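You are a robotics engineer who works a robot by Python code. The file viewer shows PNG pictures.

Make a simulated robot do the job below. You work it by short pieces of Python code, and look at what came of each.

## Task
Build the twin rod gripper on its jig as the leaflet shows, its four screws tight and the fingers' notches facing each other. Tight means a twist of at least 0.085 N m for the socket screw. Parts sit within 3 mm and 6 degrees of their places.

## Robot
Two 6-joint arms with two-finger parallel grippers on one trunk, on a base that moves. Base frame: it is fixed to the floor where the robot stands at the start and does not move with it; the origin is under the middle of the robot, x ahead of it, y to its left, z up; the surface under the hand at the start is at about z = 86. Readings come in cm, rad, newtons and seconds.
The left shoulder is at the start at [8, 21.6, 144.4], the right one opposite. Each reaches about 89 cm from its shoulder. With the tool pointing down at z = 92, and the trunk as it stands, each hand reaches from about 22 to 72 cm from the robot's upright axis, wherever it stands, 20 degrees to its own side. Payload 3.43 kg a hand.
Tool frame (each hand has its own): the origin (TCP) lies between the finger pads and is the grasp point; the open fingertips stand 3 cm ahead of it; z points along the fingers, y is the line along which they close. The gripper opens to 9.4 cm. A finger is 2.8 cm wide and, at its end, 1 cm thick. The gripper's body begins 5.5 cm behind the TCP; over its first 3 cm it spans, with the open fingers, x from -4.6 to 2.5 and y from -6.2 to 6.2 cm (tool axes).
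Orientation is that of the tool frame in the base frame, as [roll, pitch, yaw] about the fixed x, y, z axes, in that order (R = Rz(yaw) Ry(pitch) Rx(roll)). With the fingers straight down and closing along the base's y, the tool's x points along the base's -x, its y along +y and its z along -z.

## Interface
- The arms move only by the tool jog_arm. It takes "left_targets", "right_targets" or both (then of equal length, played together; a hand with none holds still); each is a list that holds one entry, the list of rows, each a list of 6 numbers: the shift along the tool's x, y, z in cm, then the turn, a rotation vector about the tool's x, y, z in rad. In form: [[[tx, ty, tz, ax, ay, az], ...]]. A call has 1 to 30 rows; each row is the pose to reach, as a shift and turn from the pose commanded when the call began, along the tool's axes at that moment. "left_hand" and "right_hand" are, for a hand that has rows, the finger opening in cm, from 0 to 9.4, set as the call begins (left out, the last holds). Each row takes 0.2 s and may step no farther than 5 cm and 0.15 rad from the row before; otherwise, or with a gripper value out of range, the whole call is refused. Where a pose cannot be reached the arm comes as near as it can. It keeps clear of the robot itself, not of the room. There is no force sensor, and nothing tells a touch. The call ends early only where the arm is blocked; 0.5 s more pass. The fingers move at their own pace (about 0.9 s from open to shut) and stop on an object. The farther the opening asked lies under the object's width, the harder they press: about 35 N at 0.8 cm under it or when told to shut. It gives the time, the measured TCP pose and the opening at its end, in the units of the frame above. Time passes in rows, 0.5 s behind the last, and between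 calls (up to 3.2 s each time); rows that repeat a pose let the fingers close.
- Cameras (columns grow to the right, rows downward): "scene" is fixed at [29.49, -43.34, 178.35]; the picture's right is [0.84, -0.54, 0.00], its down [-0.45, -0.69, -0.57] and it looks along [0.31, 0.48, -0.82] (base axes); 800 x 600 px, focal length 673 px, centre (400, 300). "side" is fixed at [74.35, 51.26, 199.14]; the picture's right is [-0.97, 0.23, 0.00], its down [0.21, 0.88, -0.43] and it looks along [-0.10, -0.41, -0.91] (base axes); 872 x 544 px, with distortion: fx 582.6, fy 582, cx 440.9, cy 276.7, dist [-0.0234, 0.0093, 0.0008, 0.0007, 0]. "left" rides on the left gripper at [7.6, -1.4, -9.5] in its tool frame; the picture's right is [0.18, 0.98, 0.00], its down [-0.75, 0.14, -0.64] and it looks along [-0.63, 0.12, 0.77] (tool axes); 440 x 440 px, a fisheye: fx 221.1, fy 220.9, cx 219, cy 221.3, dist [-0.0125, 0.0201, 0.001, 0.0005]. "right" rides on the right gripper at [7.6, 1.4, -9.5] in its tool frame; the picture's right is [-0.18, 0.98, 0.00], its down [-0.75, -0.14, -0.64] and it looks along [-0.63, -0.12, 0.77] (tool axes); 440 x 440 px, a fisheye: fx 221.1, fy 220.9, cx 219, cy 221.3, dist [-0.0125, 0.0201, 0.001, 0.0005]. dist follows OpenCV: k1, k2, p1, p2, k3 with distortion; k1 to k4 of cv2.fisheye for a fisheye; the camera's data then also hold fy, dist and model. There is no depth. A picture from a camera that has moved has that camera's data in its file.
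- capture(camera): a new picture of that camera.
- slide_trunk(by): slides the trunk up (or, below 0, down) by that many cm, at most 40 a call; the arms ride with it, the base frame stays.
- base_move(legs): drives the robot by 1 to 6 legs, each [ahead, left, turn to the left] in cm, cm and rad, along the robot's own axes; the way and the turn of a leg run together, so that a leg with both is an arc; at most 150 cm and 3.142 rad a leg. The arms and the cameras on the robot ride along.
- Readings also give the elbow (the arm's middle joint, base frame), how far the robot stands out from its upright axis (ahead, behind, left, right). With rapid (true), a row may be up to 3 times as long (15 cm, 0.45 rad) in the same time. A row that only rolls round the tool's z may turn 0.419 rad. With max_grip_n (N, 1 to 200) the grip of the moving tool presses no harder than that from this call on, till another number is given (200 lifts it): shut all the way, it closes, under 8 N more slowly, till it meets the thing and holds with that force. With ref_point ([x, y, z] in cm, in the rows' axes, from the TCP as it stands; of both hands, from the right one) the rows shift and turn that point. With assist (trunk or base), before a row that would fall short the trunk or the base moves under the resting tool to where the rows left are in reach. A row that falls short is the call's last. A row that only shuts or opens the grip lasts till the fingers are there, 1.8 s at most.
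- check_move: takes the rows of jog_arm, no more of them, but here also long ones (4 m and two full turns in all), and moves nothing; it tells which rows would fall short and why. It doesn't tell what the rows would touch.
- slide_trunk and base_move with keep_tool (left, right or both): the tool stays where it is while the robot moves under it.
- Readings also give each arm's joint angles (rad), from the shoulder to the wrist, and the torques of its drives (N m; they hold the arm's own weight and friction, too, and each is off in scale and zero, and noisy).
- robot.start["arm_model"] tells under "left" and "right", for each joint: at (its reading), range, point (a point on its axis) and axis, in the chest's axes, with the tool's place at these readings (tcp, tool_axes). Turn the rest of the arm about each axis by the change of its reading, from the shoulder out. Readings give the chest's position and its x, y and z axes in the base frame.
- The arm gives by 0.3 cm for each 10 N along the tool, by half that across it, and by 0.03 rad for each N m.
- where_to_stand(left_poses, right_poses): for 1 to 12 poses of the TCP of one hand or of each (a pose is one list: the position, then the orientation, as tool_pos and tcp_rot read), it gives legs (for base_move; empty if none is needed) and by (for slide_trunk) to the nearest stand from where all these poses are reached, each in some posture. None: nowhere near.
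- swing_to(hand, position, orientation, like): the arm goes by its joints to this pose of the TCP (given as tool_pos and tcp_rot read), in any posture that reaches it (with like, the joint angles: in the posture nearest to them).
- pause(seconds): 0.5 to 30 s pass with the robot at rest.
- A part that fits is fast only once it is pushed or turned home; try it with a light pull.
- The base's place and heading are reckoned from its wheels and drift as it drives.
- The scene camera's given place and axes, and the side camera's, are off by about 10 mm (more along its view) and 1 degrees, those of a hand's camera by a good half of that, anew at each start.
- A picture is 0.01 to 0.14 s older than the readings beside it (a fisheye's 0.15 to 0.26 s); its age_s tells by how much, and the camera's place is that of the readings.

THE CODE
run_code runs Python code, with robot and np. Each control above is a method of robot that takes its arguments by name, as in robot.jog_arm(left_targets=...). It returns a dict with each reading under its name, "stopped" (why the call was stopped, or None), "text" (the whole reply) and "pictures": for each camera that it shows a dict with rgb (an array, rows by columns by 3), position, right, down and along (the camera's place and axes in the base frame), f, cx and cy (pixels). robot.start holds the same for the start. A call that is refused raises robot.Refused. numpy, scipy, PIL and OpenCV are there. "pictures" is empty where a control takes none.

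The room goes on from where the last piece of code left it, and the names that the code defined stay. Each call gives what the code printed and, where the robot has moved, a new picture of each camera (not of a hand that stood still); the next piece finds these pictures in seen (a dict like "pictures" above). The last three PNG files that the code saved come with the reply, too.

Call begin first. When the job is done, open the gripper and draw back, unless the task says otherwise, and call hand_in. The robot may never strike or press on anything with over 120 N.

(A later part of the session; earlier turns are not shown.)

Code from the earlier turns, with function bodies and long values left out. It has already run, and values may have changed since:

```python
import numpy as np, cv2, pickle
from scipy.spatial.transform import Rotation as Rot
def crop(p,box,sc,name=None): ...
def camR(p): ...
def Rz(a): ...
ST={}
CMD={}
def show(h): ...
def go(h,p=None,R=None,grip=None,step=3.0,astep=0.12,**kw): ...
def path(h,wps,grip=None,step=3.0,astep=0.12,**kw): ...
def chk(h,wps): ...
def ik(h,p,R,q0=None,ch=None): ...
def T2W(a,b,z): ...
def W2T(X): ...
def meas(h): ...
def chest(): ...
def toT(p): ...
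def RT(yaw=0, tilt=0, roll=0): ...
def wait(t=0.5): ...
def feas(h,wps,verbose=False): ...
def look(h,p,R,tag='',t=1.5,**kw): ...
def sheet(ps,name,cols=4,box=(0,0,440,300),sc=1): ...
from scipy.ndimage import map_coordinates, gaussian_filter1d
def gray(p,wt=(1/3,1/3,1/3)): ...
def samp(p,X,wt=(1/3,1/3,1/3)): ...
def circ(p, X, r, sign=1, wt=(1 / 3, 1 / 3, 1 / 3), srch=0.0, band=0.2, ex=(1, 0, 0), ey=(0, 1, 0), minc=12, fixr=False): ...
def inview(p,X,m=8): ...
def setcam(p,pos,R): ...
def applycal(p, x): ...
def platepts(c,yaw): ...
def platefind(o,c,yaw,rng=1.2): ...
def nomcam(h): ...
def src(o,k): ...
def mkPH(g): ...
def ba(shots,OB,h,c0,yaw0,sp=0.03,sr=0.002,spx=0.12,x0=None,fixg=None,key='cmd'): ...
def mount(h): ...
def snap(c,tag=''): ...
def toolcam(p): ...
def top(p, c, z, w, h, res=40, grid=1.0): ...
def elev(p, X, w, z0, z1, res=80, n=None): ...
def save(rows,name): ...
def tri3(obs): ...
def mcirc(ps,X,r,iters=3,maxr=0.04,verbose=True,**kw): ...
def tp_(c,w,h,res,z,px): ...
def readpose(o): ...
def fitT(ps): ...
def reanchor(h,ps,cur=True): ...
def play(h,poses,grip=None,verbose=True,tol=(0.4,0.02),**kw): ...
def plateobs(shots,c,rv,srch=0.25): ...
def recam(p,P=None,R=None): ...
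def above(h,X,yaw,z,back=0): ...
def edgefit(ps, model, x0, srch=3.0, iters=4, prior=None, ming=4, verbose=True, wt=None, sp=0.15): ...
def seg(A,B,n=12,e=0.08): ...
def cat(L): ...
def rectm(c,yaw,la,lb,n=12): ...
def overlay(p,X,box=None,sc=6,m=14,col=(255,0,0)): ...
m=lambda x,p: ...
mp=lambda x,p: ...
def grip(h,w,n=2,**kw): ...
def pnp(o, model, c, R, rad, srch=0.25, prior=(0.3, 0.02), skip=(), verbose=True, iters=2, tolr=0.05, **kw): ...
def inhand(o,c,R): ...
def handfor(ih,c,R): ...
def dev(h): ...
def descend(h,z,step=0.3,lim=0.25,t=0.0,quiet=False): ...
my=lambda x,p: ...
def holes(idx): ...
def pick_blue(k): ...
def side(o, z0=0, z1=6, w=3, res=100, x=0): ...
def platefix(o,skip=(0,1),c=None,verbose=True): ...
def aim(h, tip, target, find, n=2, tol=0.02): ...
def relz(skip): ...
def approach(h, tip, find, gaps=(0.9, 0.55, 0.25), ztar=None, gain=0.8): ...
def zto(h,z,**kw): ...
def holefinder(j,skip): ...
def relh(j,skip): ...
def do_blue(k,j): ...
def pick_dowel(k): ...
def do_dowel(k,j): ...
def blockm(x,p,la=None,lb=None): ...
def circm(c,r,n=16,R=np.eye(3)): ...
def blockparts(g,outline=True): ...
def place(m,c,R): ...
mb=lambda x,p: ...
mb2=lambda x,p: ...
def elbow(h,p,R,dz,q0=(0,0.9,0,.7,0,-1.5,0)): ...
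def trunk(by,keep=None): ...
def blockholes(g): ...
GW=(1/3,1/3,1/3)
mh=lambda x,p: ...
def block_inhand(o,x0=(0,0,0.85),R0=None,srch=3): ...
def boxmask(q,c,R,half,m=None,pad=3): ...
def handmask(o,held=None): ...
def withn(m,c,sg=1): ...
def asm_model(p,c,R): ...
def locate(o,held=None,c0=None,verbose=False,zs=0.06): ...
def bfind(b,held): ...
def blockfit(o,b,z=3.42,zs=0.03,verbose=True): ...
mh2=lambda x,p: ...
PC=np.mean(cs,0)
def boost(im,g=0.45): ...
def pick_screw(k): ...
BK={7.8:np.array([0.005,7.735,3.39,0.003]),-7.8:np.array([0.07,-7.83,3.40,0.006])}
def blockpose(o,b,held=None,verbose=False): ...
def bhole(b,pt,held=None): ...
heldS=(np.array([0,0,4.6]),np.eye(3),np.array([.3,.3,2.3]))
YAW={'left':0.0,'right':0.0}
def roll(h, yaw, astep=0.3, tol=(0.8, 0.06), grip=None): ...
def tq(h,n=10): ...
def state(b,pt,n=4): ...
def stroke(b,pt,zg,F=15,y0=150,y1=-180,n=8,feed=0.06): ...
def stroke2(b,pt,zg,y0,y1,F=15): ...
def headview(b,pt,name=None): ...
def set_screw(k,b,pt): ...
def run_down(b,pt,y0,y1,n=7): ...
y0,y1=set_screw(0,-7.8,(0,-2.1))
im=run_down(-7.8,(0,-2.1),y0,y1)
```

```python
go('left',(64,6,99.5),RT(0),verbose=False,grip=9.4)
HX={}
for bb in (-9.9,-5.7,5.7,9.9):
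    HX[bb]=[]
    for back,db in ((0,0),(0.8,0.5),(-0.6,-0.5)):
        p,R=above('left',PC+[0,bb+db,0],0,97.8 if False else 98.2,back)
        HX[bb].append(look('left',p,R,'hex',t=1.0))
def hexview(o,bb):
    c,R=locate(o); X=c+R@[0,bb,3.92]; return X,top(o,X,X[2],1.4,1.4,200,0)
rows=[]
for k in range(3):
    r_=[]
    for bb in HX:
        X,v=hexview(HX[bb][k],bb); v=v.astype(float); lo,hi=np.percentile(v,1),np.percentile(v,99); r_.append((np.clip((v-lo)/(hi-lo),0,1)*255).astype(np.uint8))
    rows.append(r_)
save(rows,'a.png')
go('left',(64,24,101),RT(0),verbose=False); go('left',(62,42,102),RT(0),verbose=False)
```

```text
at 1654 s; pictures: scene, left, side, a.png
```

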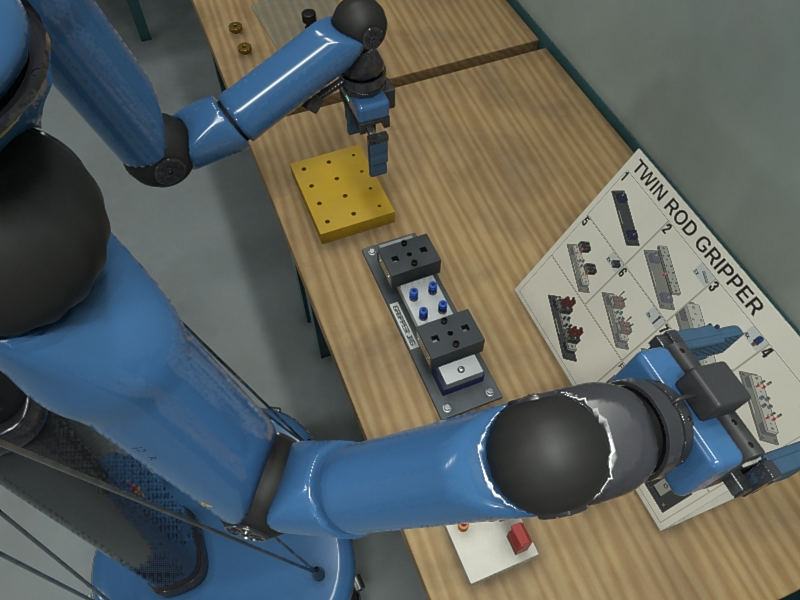

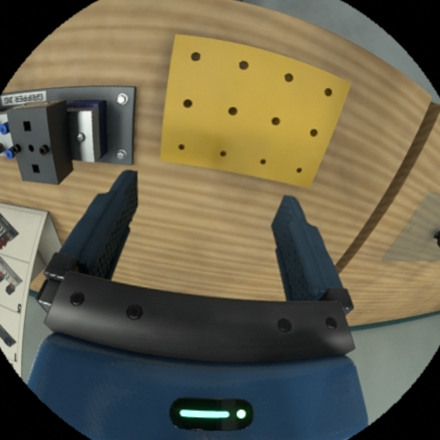

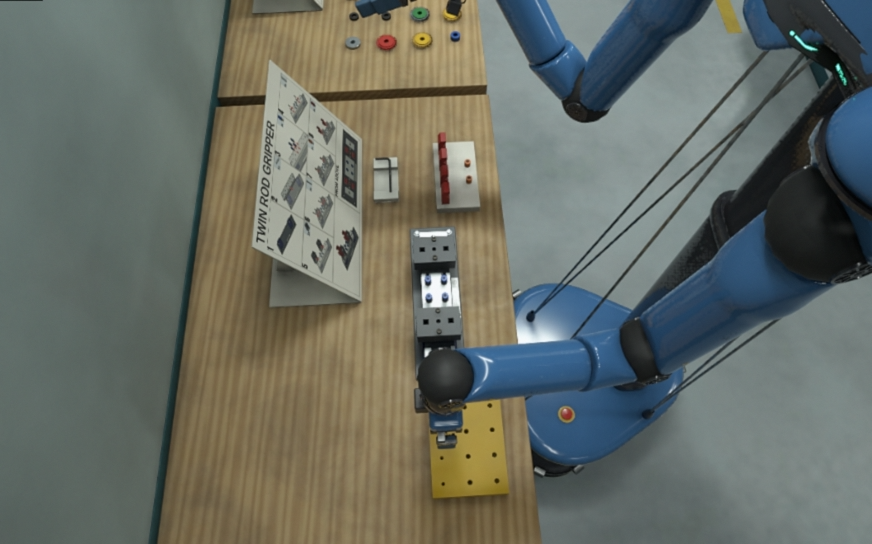

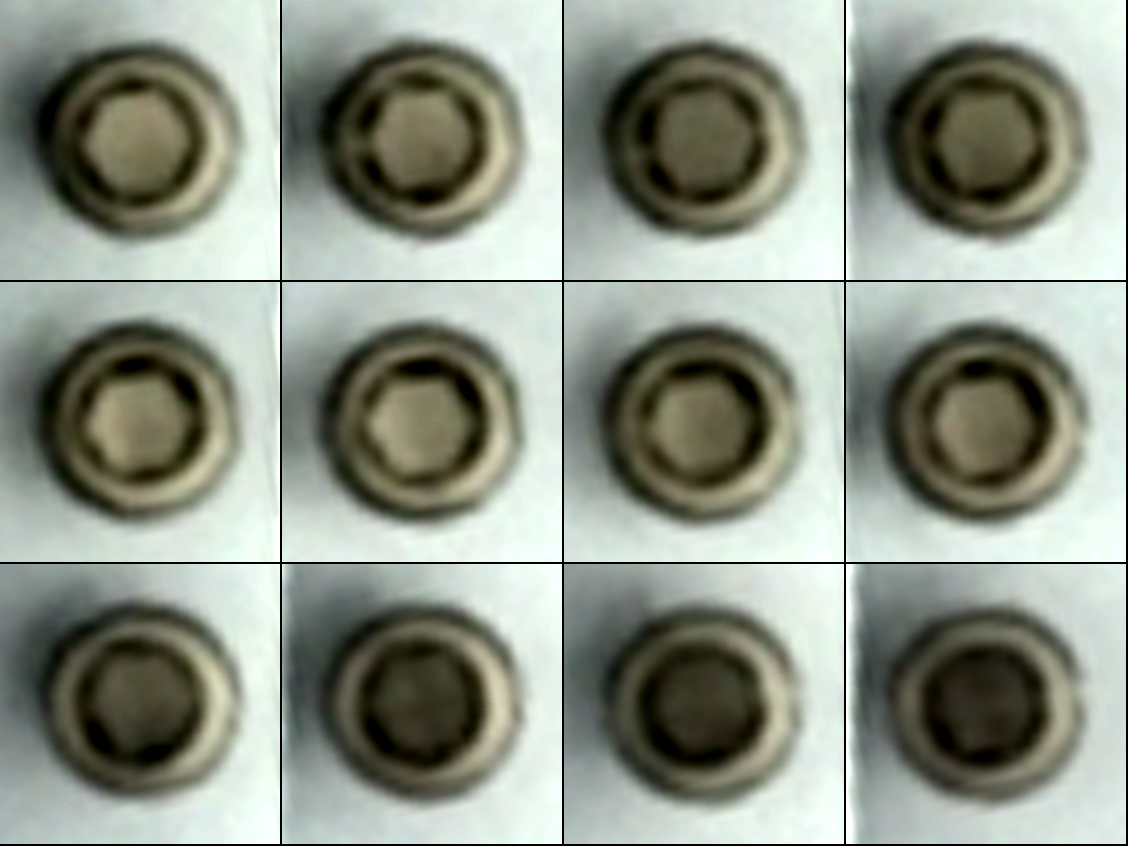

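```python
def hexang(o,bb):
    c,R=locate(o); X=c+R@[0,bb,3.65]; an=np.linspace(0,2*np.pi,72,endpoint=False)
    D=np.c_[np.cos(an),np.sin(an),0*an]; g=np.mean([samp(o,X+D*r) for r in (0.21,0.24,0.27)],0)
    z=(g*np.exp(6j*an)).mean(); return np.degrees(np.angle(z))/6,abs(z)
for bb in HX: print(bb,[np.round(hexang(o,bb),2) for o in HX[bb]])
path('right',[(np.array((64,-22,110.)),RT(0,35)),(np.array((68,-14,100.)),RT(0,0))])
Z2=[look('right',np.array(p,float),R,'key') for p,R in [((73,-14,96),RT(0)),((69,-14,96),RT(0)),((70,-16,96),RT(-90)),((70,-13,96),RT(-90)),((70,-14,97),RT(-45)),((70,-13,96),RT(90)),((71,-13,96),RT(90,25))]]
reanchor('right',Z2)
save([[top(Z2[i],(71,-14),88.4,13,9,50) for i in (0,1)],[top(Z2[i],(71,-14),88.4,13,9,50) for i in (2,5)],[top(Z2[i],(71,-14),88.4,13,9,50) for i in (3,6)]],'a.png')
```

```text
-9.9 [array([-23.88,   1.36]), array([-23.92,   2.1 ]), array([-21.99,   1.32])]
-5.7 [array([-27.26,   2.02]), array([-27.81,   2.06]), array([-23.99,   1.03])]
5.7 [array([-19.48,   1.61]), array([-19.53,   1.67]), array([-20.55,   0.83])]
9.9 [array([-27.49,   1.59]), array([-24.94,   1.71]), array([-26.06,   0.93])]
right t=1657 pos [ 67.812 -14.203 100.02 ] err [-0.188 -0.203  0.02 ] rerr [-0.001 -0.002 -0.004] w 9.42
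anchor: turn [ 0.004  0.024 -0.181] shift [-0.007 -0.062  0.079] scatter [0.03  0.053 0.045 0.07  0.312 0.254]
at 1681 s; pictures: scene, right, side, a.png
```

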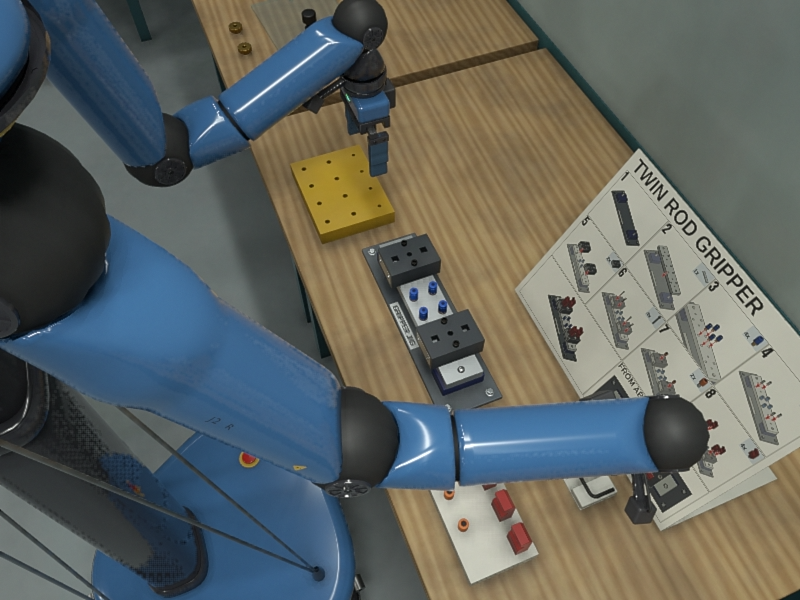

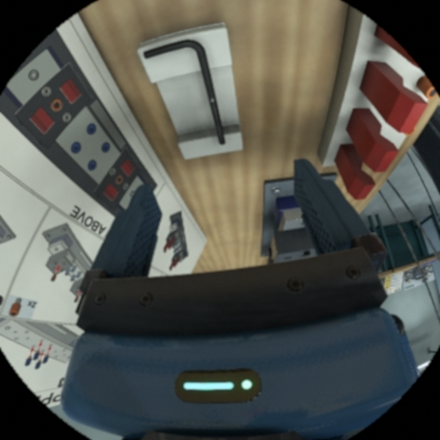

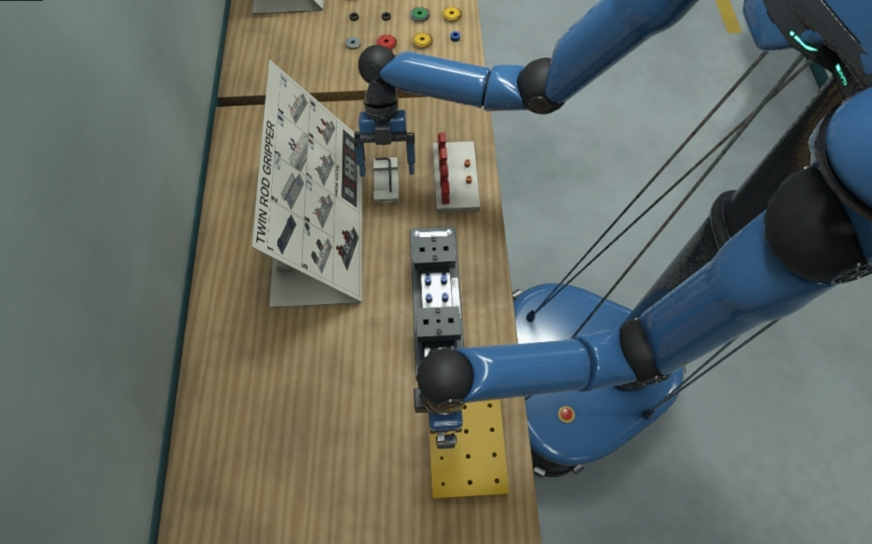

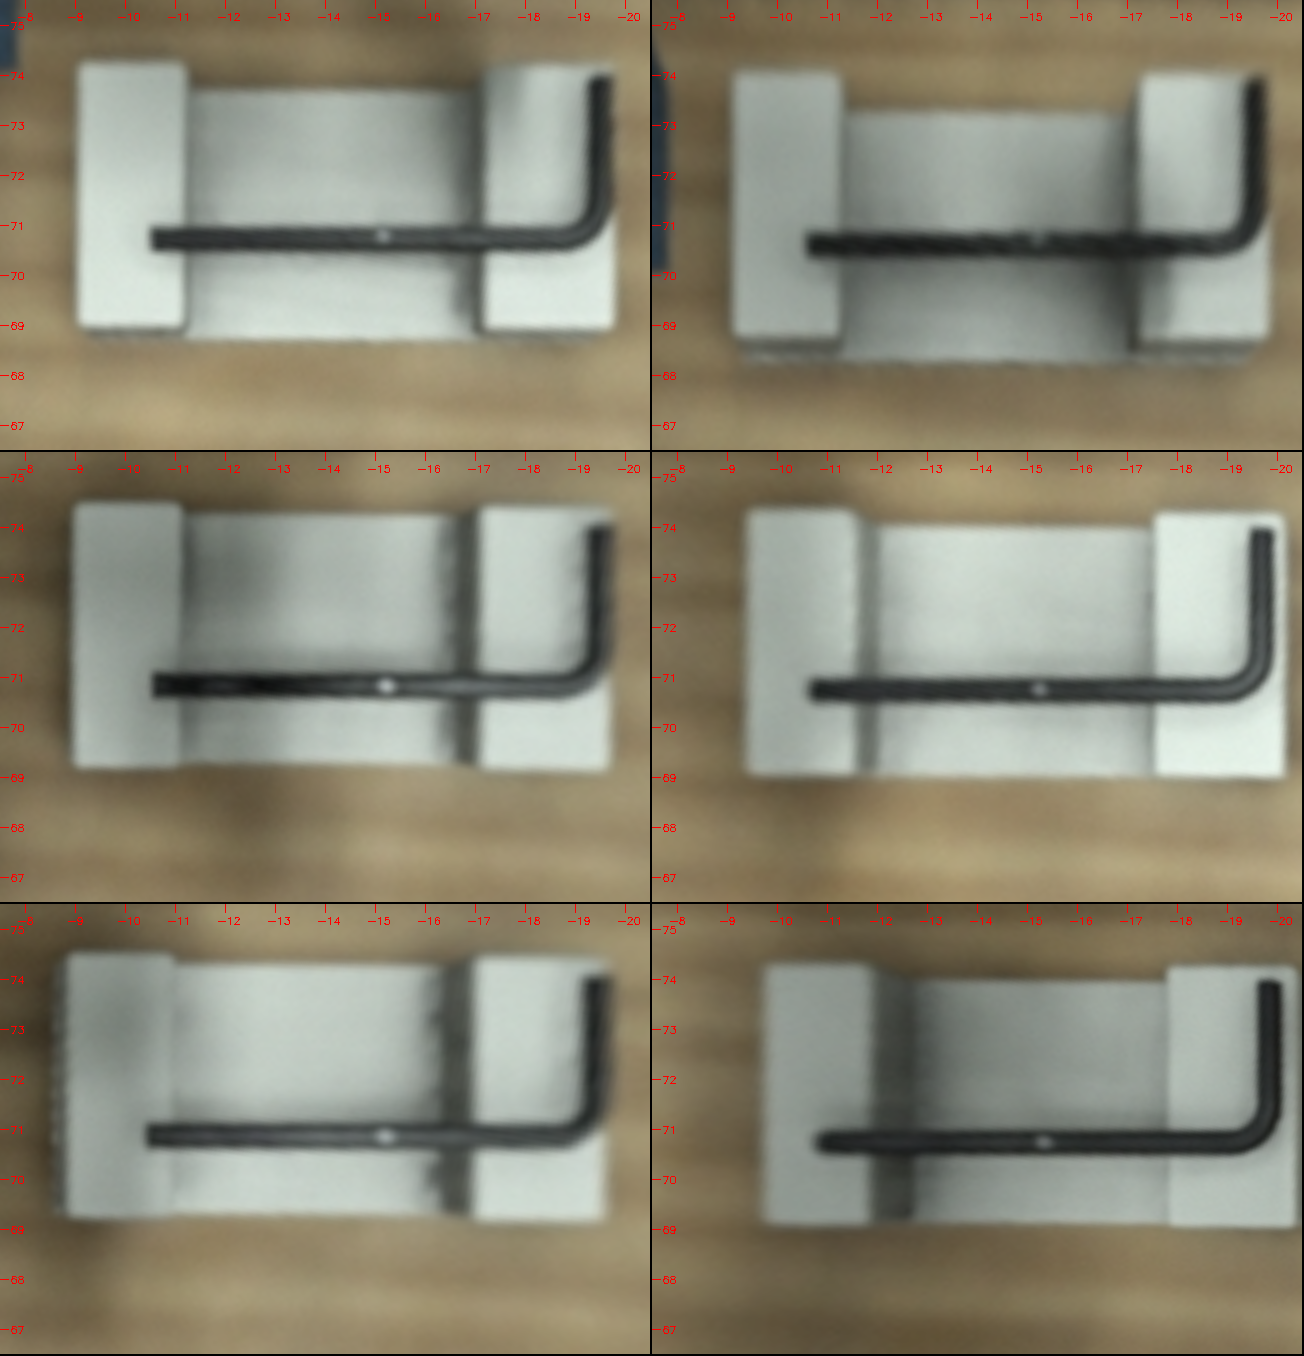

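```python
lib18=r'''
def rodm(A,B,r,cam,n=12,e=0.05,cap=False):
    P,T=seg(A,B,n,e); v=np.cross(T,P-cam); v/=np.linalg.norm(v,axis=1)[:,None]
    L=[(P+r*v,T,v),(P-r*v,T,-v)]
    if cap:
        B=np.array(B,float); d=(B-cam)/np.linalg.norm(B-cam); u=T[0]-d*(T[0]@d); u/=np.linalg.norm(u); w=np.cross(T[0],v[-1]); w*=np.sign(w@u)
        L.append((np.array([B+w*r*0.8]*3)+np.outer([-.06,0,.06],v[-1]),np.tile(v[-1],(3,1)),np.tile(u,(3,1))))
    return cat(L)
def keym(c,R,cam,L=9.0,S=3.25,r=0.225,l0=1.0,l1=None,short=True):
    # key frame: origin where the arms' axes meet, z to the tip, x along the short arm
    c=np.array(c,float); out=[rodm(c+R[:,2]*l0,c+R[:,2]*(L if l1 is None else l1),r,cam,14,0.04,l1 is None)]
    if short: out.append(rodm(c+R[:,0]*1.0,c+R[:,0]*S,r,cam,6,0.1,True))
    return cat(out)
'''
open('lib18.py','w').write(lib18); exec(lib18)
RK0=np.array([[1,0,0],[0,0,-1],[0,1,0.]]).T; print(np.linalg.det(RK0))
mk=lambda x,p: keym(x[:3],Rz(x[3])@RK0,p['position'],x[4],x[5],x[6])
xk=edgefit(Z2,mk,[70.8,-19.6,88.1,0,9.0,3.25,0.22],wt=GW,srch=3)
def standm(x,p): return cat([withn(rectm((x[0],x[1],x[2]),0,x[3],x[4],6),(x[0],x[1],0),-1)])
xs=edgefit(Z2,standm,[71.7,-10.25,87.9,5.4,2.2],wt=GW)
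xs2=edgefit(Z2,lambda x,p: cat([seg((x[0]+s_*2.7,-12,x[1]),(x[0]+s_*2.7,-16.5,x[1]))+(np.tile([-s_,0,0.],(12,1)),) for s_ in (1,)]),[71.7,86.4],wt=(0,0,1),srch=4)
save([[overlay(p,mk(xk,p)[0],sc=5) for p in (Z2[0],Z2[3],Z2[6])]],'a.png')
# hand-over: V shape, key axis 45 deg
def keyframe(yaw,lean):
    # right hand RT(yaw,lean) holds the key: tool x to the tip, tool y along the short arm
    Rr=RT(yaw,lean); return Rr,np.stack([Rr[:,1],Rr[:,2],Rr[:,0]],1)
for yaw,lean,K0 in [(90,45,(64,12,106)),(90,55,(64,12,106)),(70,55,(66,10,106)),(110,50,(62,12,106))]:
    Rr,Rk=keyframe(yaw,lean); K0=np.array(K0,float); Pr=K0+Rk[:,2]*6.4-Rr[:,2]*2.1
    print(yaw,lean,Pr,ik('right',Pr,Rr,[-0.1,.3,0,1.5,-.8,-1.5,1.5]))
    for sg in (1,-1): print('   left',sg,ik('left',K0,Rk@Rz(0 if sg>0 else np.pi),[-.2,.3,0,1.5,.8,-1.5,0 if sg>0 else -2.8]))
```

```text
1.0
fit [ 70.782 -19.693  88.028  -0.003   9.131   3.276   0.231] n 321 mad 0.292 in 0.72
fit [ 71.863 -10.043  87.645   5.509   2.218] n 165 mad 0.29 in 0.73
fit [71.926 86.386] n 84 mad 0.251 in 0.82
90 45 [ 64.      5.99  102.959] (array([ 0.054,  0.101,  0.   ,  1.682,  0.801, -1.756, -1.455]), 1.853488669265382e-10)
   left 1 (array([-0.255,  0.15 ,  0.   ,  1.716,  0.755, -1.608,  0.384]), 3.8227738554244454e-14)
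   left -1 (array([-0.255,  0.149,  0.   ,  1.716,  0.755, -1.608, -2.758]), 1.8408031642562698e-14)
90 55 [ 64.      6.609 101.962] (array([ 0.097,  0.1  ,  0.   ,  1.566,  0.966, -1.702, -1.546]), 2.2152272771512933e-14)
   left 1 (array([-0.32 ,  0.184,  0.   ,  1.745,  0.581, -1.691,  0.459]), 4.6837751835780137e-14)
   left -1 (array([-0.319,  0.183,  0.   ,  1.746,  0.581, -1.691, -2.683]), 4.64680908725776e-14)
70 55 [ 64.156   4.934 101.962] (array([ 0.132, -0.052,  0.   ,  1.74 ,  0.934, -1.46 , -1.347]), 2.2120949813823365e-14)
   left 1 (array([-0.334,  0.363,  0.   ,  1.49 ,  0.632, -1.811,  0.15 ]), 1.6996942275992429e-10)
   left -1 (array([-0.334,  0.363,  0.   ,  1.49 ,  0.632, -1.811, -2.991]), 2.8453827314955615e-09)
110 50 [ 63.957   6.623 102.447] (array([ 0.185,  0.74 ,  0.   ,  0.035,  1.041, -1.648,  3.002]), 19.543551008338483)
   left 1 (array([-0.361,  0.007,  0.   ,  1.928,  0.515, -1.453,  0.773]), 4.881111375122277e-11)
   left -1 (array([-0.361,  0.006,  0.   ,  1.928,  0.515, -1.453, -2.369]), 1.170903014413264e-11)
at 1681 s; pictures: a.png
```

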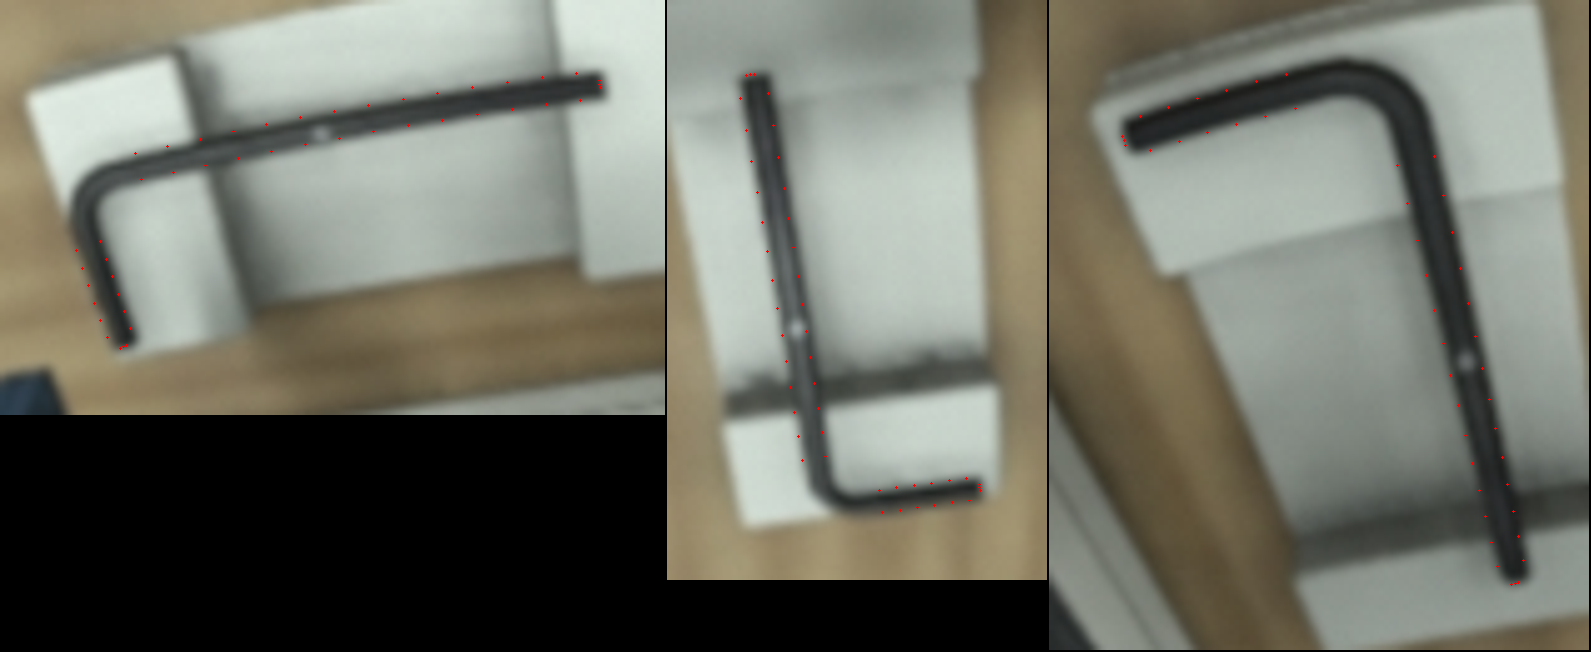

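```python
KL,KS,KR=9.1,3.27,0.23
path('right',[(np.array((70,-13.2,97.)),RT(80)),(np.array((70,-13.2,97.)),RT(0)),(np.array((70.78,-13.2,95.)),RT(-90.2))],grip=2.2)
go('right',(70.78,-13.2,92),step=1,verbose=False); wait(1); o=snap('right'); handmask(o)
mk2=lambda x,p: keym(x[:3],Rz(x[3])@RK0,p['position'],KL,KS,KR)
x=edgefit([o],mk2,xk[:4],wt=GW,prior=[.2,.2,.03,.01]); print(o['R'].T@(x[:3]-o['P']))
go('right',(x[0],-13.2,91),step=1,verbose=False)
descend('right',90.13,0.3,0.25); wait(0.8); o0=snap('right')
grip('right',0); o1=snap('right'); KEYP=CMD['right']
go('right',CMD['right'][0]+[0,0,1],step=0.3); go('right',CMD['right'][0]+[0,0,7],step=1.5); wait(1); o2=snap('right')
save([[boost(crop(p,(160,100,320,280),3),.7) for p in (o0,o1,o2)]],'a.png')
```

```text
right t=1688 pos [ 70.774 -13.259  94.87 ] err [-0.006 -0.059 -0.13 ] rerr [0.001 0.001 0.002] w 2.21
fit [ 70.893 -19.609  88.064   0.001] n 30 mad 0.301 in 0.77
[-6.381  0.117  3.923]
z 90.70 [ 0.025 -0.11  -0.04 ] [-0.167 -0.349  0.309] [14.41  6.41 -0.13]
z 90.40 [ 0.015 -0.024 -0.025] [-0.015 -0.227  0.242] [14.51  6.53 -0.04]
z 90.13 [ 0.02  -0.095 -0.046] [-0.074 -0.229  0.286] [14.25  6.38 -0.03]
right grip 0 -> 0.44
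right t=1696 pos [ 70.865 -13.142  91.15 ] err [-0.028  0.058  0.02 ] rerr [-0.    -0.003  0.003] w 0.44
right t=1697 pos [ 70.859 -13.224  98.01 ] err [-0.034 -0.024 -0.12 ] rerr [-0.    -0.004  0.003] w 0.44
at 1698 s; pictures: scene, right, side, a.png
```

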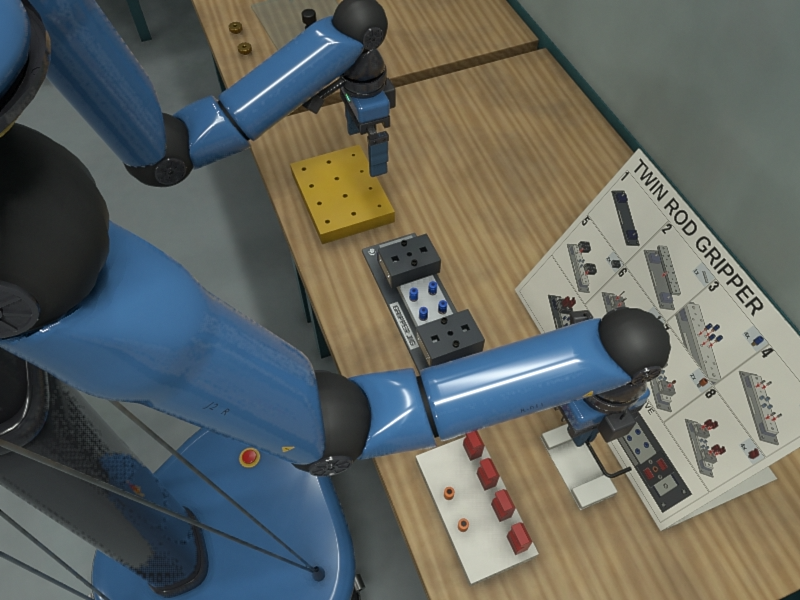

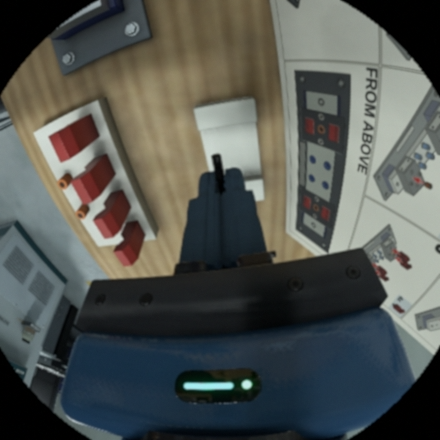

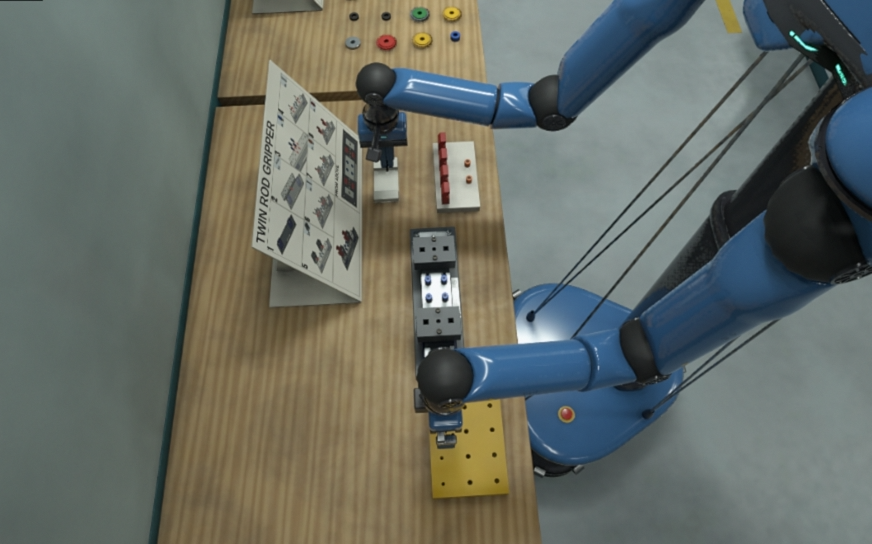

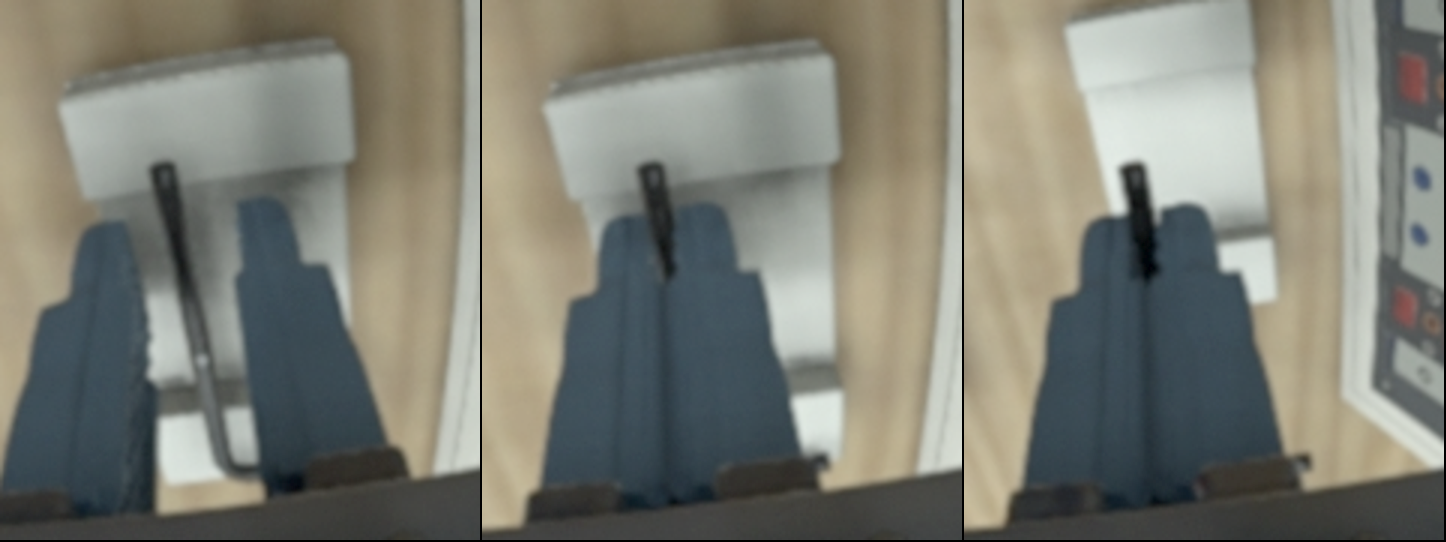

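```python
trunk(0.5)
Rr,Rk=keyframe(90,50); K0=np.array([64,12,106.]); Pr=K0+Rk[:,2]*6.45-Rr[:,2]*2.08
wp=[(np.array((67,-10,102.)),RT(0)),(np.array((65,-2,103.)),RT(70,15)),(Pr,Rr)]
assert feas('right',wp,True); path('right',wp)
Pl=K0-Rk[:,2]*9
wl=[(np.array((63,30,104.)),RT(0,0,-15)),(Pl,Rk)]
print(Pl,Rk); print(feas('left',wl,True)); chk('left',wl+[(K0-Rk[:,2]*0.65,Rk)])
```

```text
None ['trunk travel left (down, up): [-83.9, 0.1]']
chest [ 16.869  15.136 150.64 ] 0.589999999999975
left t=1702 pos [ 62.141  41.959 102.48 ] err [ 0.141 -0.041 -0.02 ] rerr [-0.002 -0.001 -0.004] w 9.4
right t=1702 pos [ 70.908 -13.276  98.64 ] err [ 0.016 -0.076  0.01 ] rerr [-0.    -0.003  0.003] w 0.44
feas 0.0 [ 0.081  0.099  0.     1.607  0.882 -1.717 -1.516]
right t=1708 pos [ 63.979   6.243 102.42 ] err [-0.021 -0.018  0.024] rerr [0.003 0.001 0.005] w 0.44
[ 64.     17.785 112.894] [[-1.     0.    -0.   ]
 [ 0.     0.766 -0.643]
 [ 0.    -0.643 -0.766]]
feas 0.0 [-0.149  0.187  0.     1.914  0.732 -1.883  0.458]
True
every row is in reach
at 1708 s; pictures: scene, right, left, side
```

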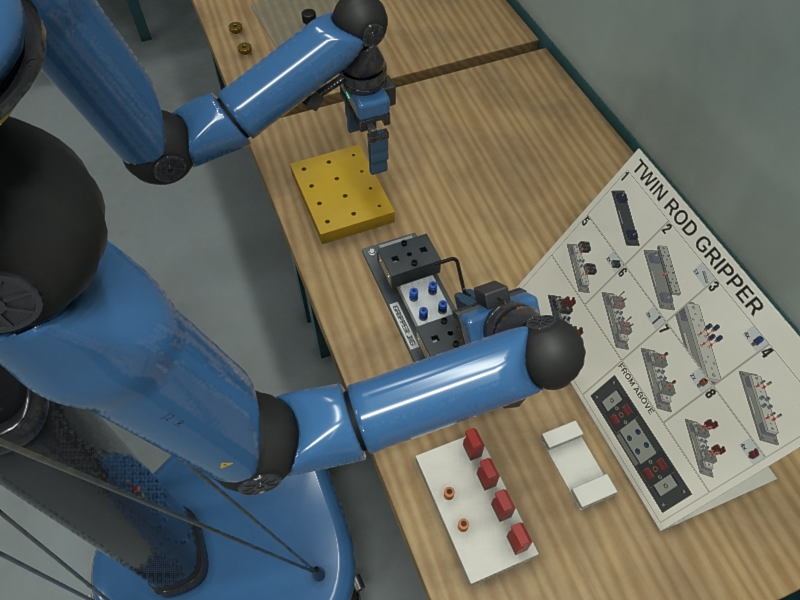

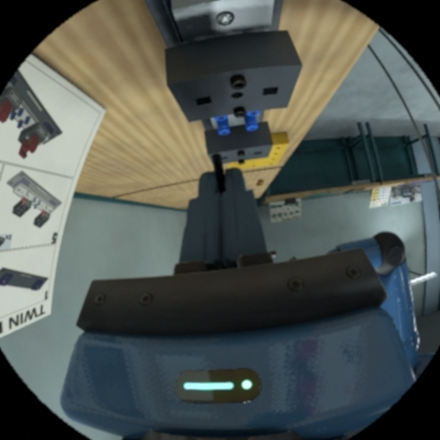

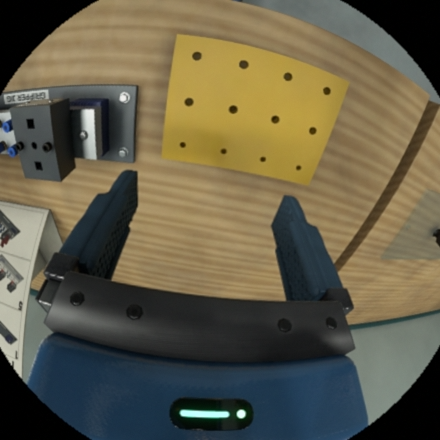

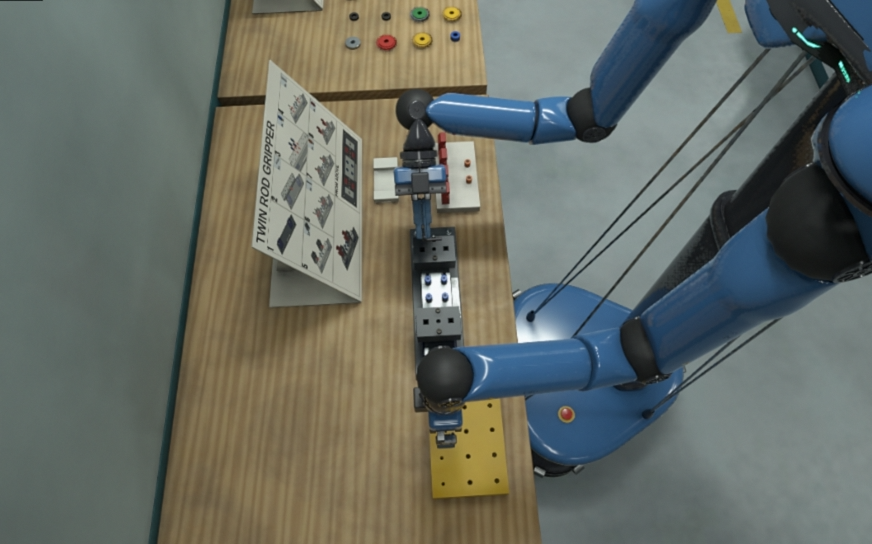

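```python
path('left',wl,grip=9.4); wait(1.5); Hs=[snap('left')]
Hs.append(look('left',K0-Rk[:,2]*6+Rk[:,1]*2,Rk@Rz(np.radians(50))))
Hs.append(look('left',K0-Rk[:,2]*6,Rk@Rz(np.radians(-40))))
Hs.append(look('left',K0-Rk[:,2]*5,Rk))
save([[overlay(p,keym(K0,Rk,p['position'],KL,KS,KR)[0],sc=5,m=25) for p in Hs if p]],'a.png')
```

```text
left t=1711 pos [ 64.231  17.829 112.9  ] err [0.231 0.044 0.006] rerr [ 0.006  0.001 -0.003] w 9.4
at 1724 s; pictures: scene, left, side, a.png
```

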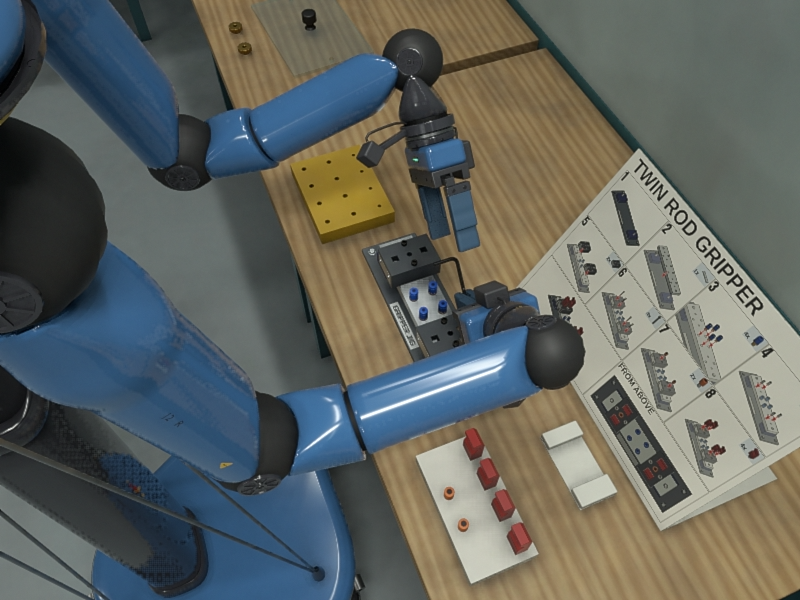

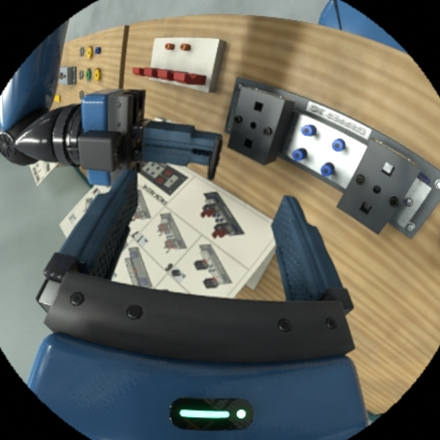

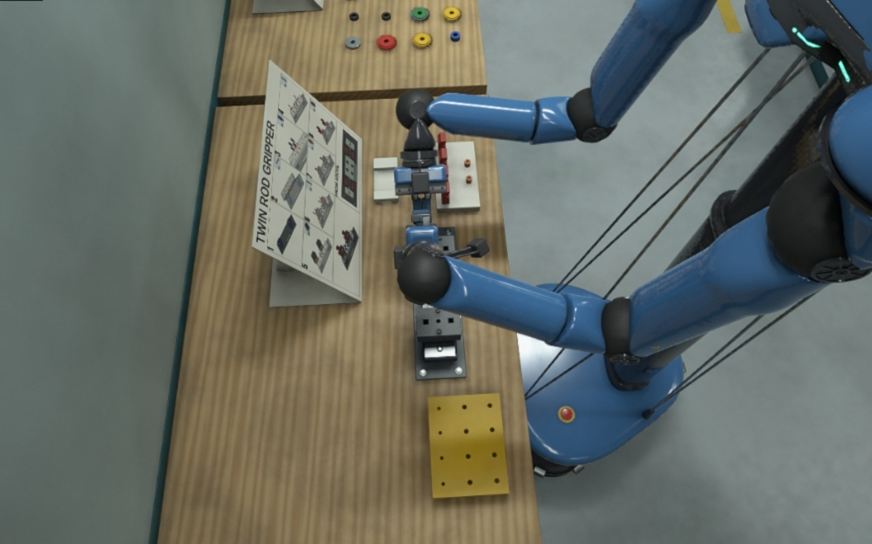

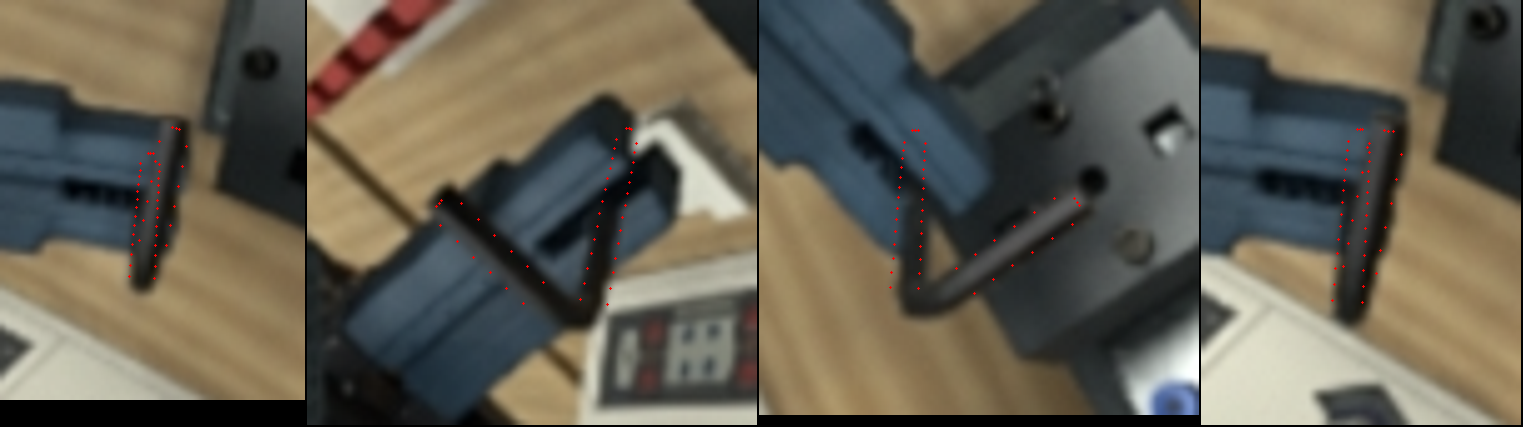

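```python
mkk=lambda x,p: keym(K0+Rk@x[:3],Rk@Rot.from_rotvec(x[3:]).as_matrix(),p['position'],KL,KS,KR,l0=1.0,l1=4.6)
x=edgefit(Hs[1:3],mkk,np.zeros(6),wt=GW,prior=[.15,.15,.15,.01,.01,.05],srch=3,ming=3)
x=edgefit(Hs,mkk,x,wt=GW,prior=[.15,.15,.15,.01,.01,.05],srch=1.5,ming=3)
save([[boost(overlay(p,mkk(x,p)[0],sc=7,m=12),.7) for p in Hs if p]],'a.png')
K1=K0+Rk@x[:3]; Rk1=Rk@Rot.from_rotvec(x[3:]).as_matrix()
```

```text
fit [ 0.127  0.062  0.08   0.006 -0.006  0.008] n 76 mad 0.134 in 0.86
fit [ 0.132  0.078  0.071  0.018 -0.008  0.   ] n 136 mad 0.307 in 0.62
at 1724 s; pictures: a.png
```

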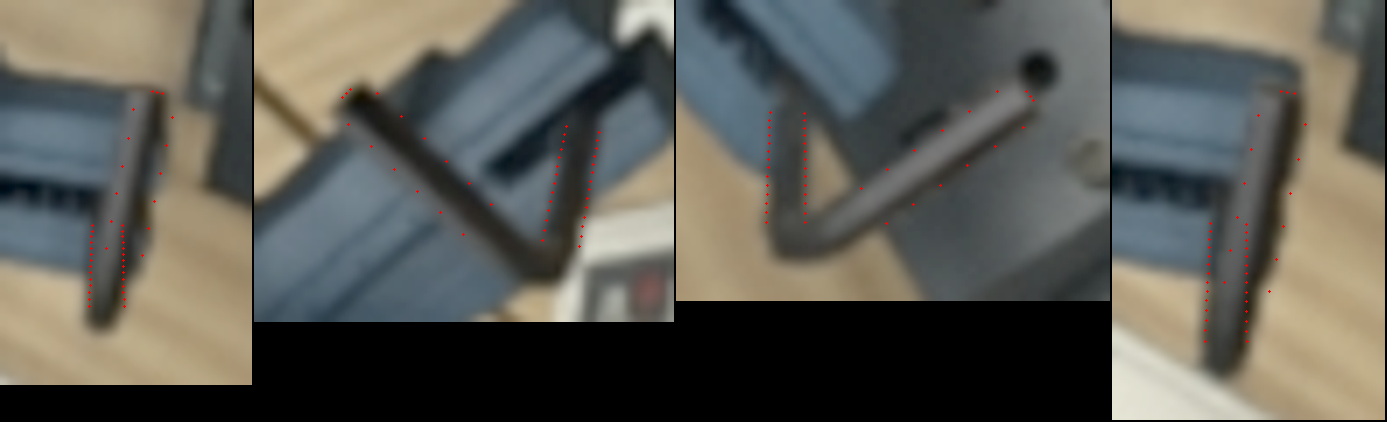

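```python
K1=K0+Rk@np.array([0.13,0.06,0.08]); Rk1=Rk@Rot.from_rotvec([0.003,-0.004,0]).as_matrix()
go('left',K1-Rk1[:,2]*4.5,Rk1,grip=2.0,verbose=False,max_grip_n=200)
go('left',K1-Rk1[:,2]*0.7,step=0.6); wait(1.2); o0=snap('left')
HO={'left':CMD['left'],'right':CMD['right']}
grip('left',0); wait(0.5); o1=snap('left'); show('left'); show('right')
save([[boost(crop(p,(150,100,290,270),4),.7) for p in (o0,o1)]],'a.png')
```

```text
left t=1727 pos [ 63.828  12.459 106.44 ] err [-0.039  0.013  0.005] rerr [-0.    -0.004 -0.003] w 1.97
left grip 0 -> 0.46
left t=1730 pos [ 63.866  12.476 106.43 ] err [-0.001  0.03  -0.005] rerr [ 0.001 -0.003 -0.002] w 0.46
right t=1730 pos [ 63.952   6.228 102.4  ] err [-0.048 -0.033  0.004] rerr [0.003 0.004 0.006] w 0.44
at 1730 s; pictures: scene, left, side, a.png
```

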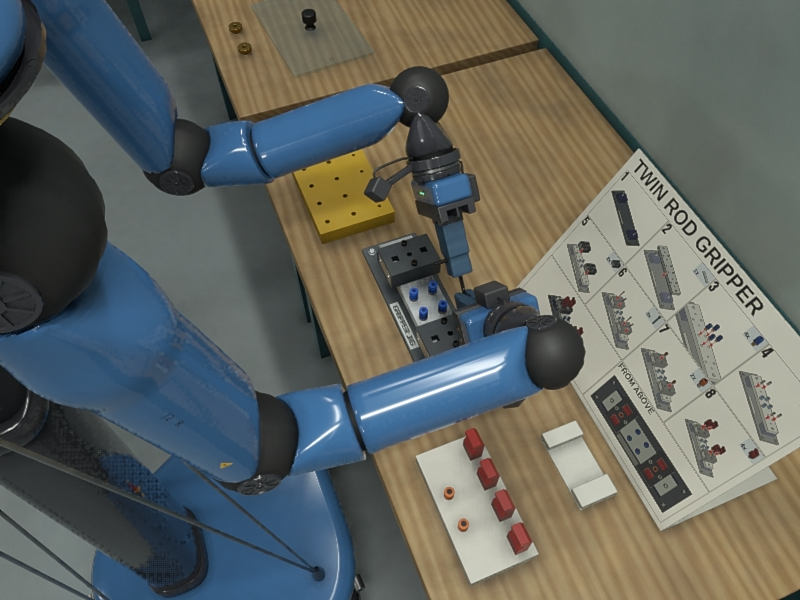

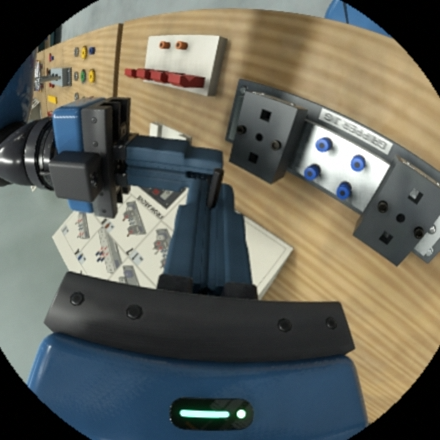

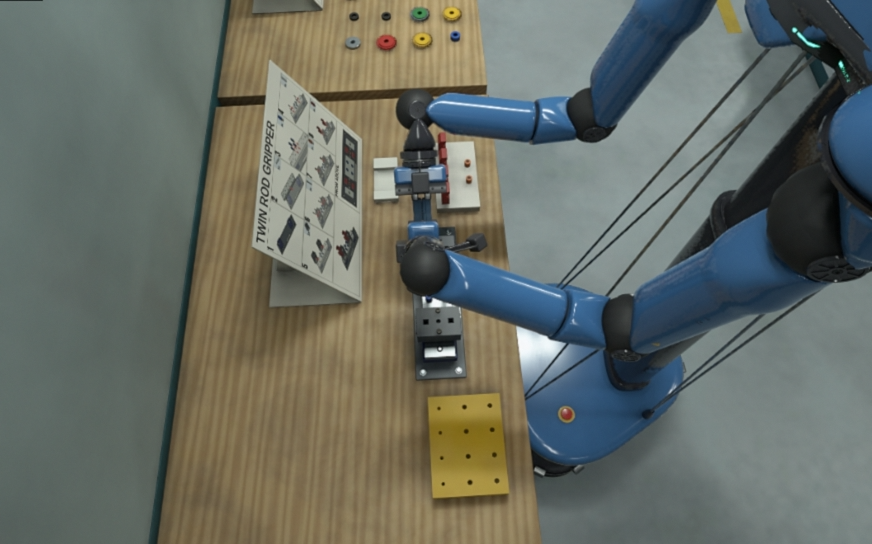

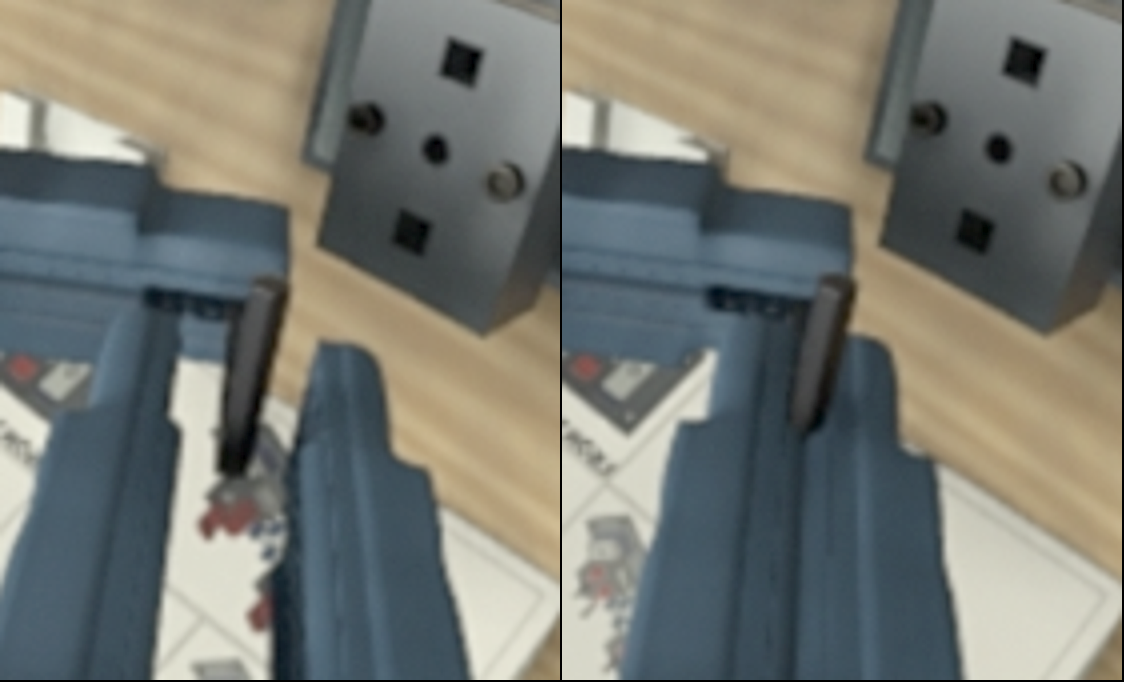

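```python
grip('right',2.2)
go('right',CMD['right'][0]-Rr[:,2]*7,step=1.5); 
go('right',(62,-8,103),RT(90,55),grip=9.4)
go('left',(62,9,105.6),RT(0),step=1.5,astep=0.08); YAW['left']=0; wait(2)
G=[]
for y in (0,-90,-180,90):
    roll('left',y); wait(1); G.append((snap('left'),snap('right')))
roll('left',0)
def kview(l,r):
    return overlay(r,keym(l['P']+l['R']@[0,0,0.7],l['R'],r['position'],KL,KS,KR,l0=2.5)[0],sc=5,m=14)
save([[boost(kview(l,r),.7) for l,r in G],[boost(side(G[0][0],4,12,res=60),.7),boost(side(G[1][0],4,12,res=60),.7),boost(side(G[2][0],4,12,res=60),.7),boost(crop(G[0][0],(170,110,260,220),4.5),.7)]],'a.png')
```

```text
right grip 2.2 -> 2.24
right t=1733 pos [ 64.037   0.792 106.86 ] err [ 0.037 -0.107 -0.036] rerr [ 0.002 -0.001  0.004] w 2.24
right t=1735 pos [ 61.81   -7.911 103.04 ] err [-0.19   0.089  0.04 ] rerr [-0.001 -0.003  0.002] w 9.4
left t=1737 pos [ 62.039   9.102 105.56 ] err [ 0.039  0.102 -0.04 ] rerr [-0.001  0.001 -0.001] w 0.43
at 1752 s; pictures: scene, right, left, side, a.png
```

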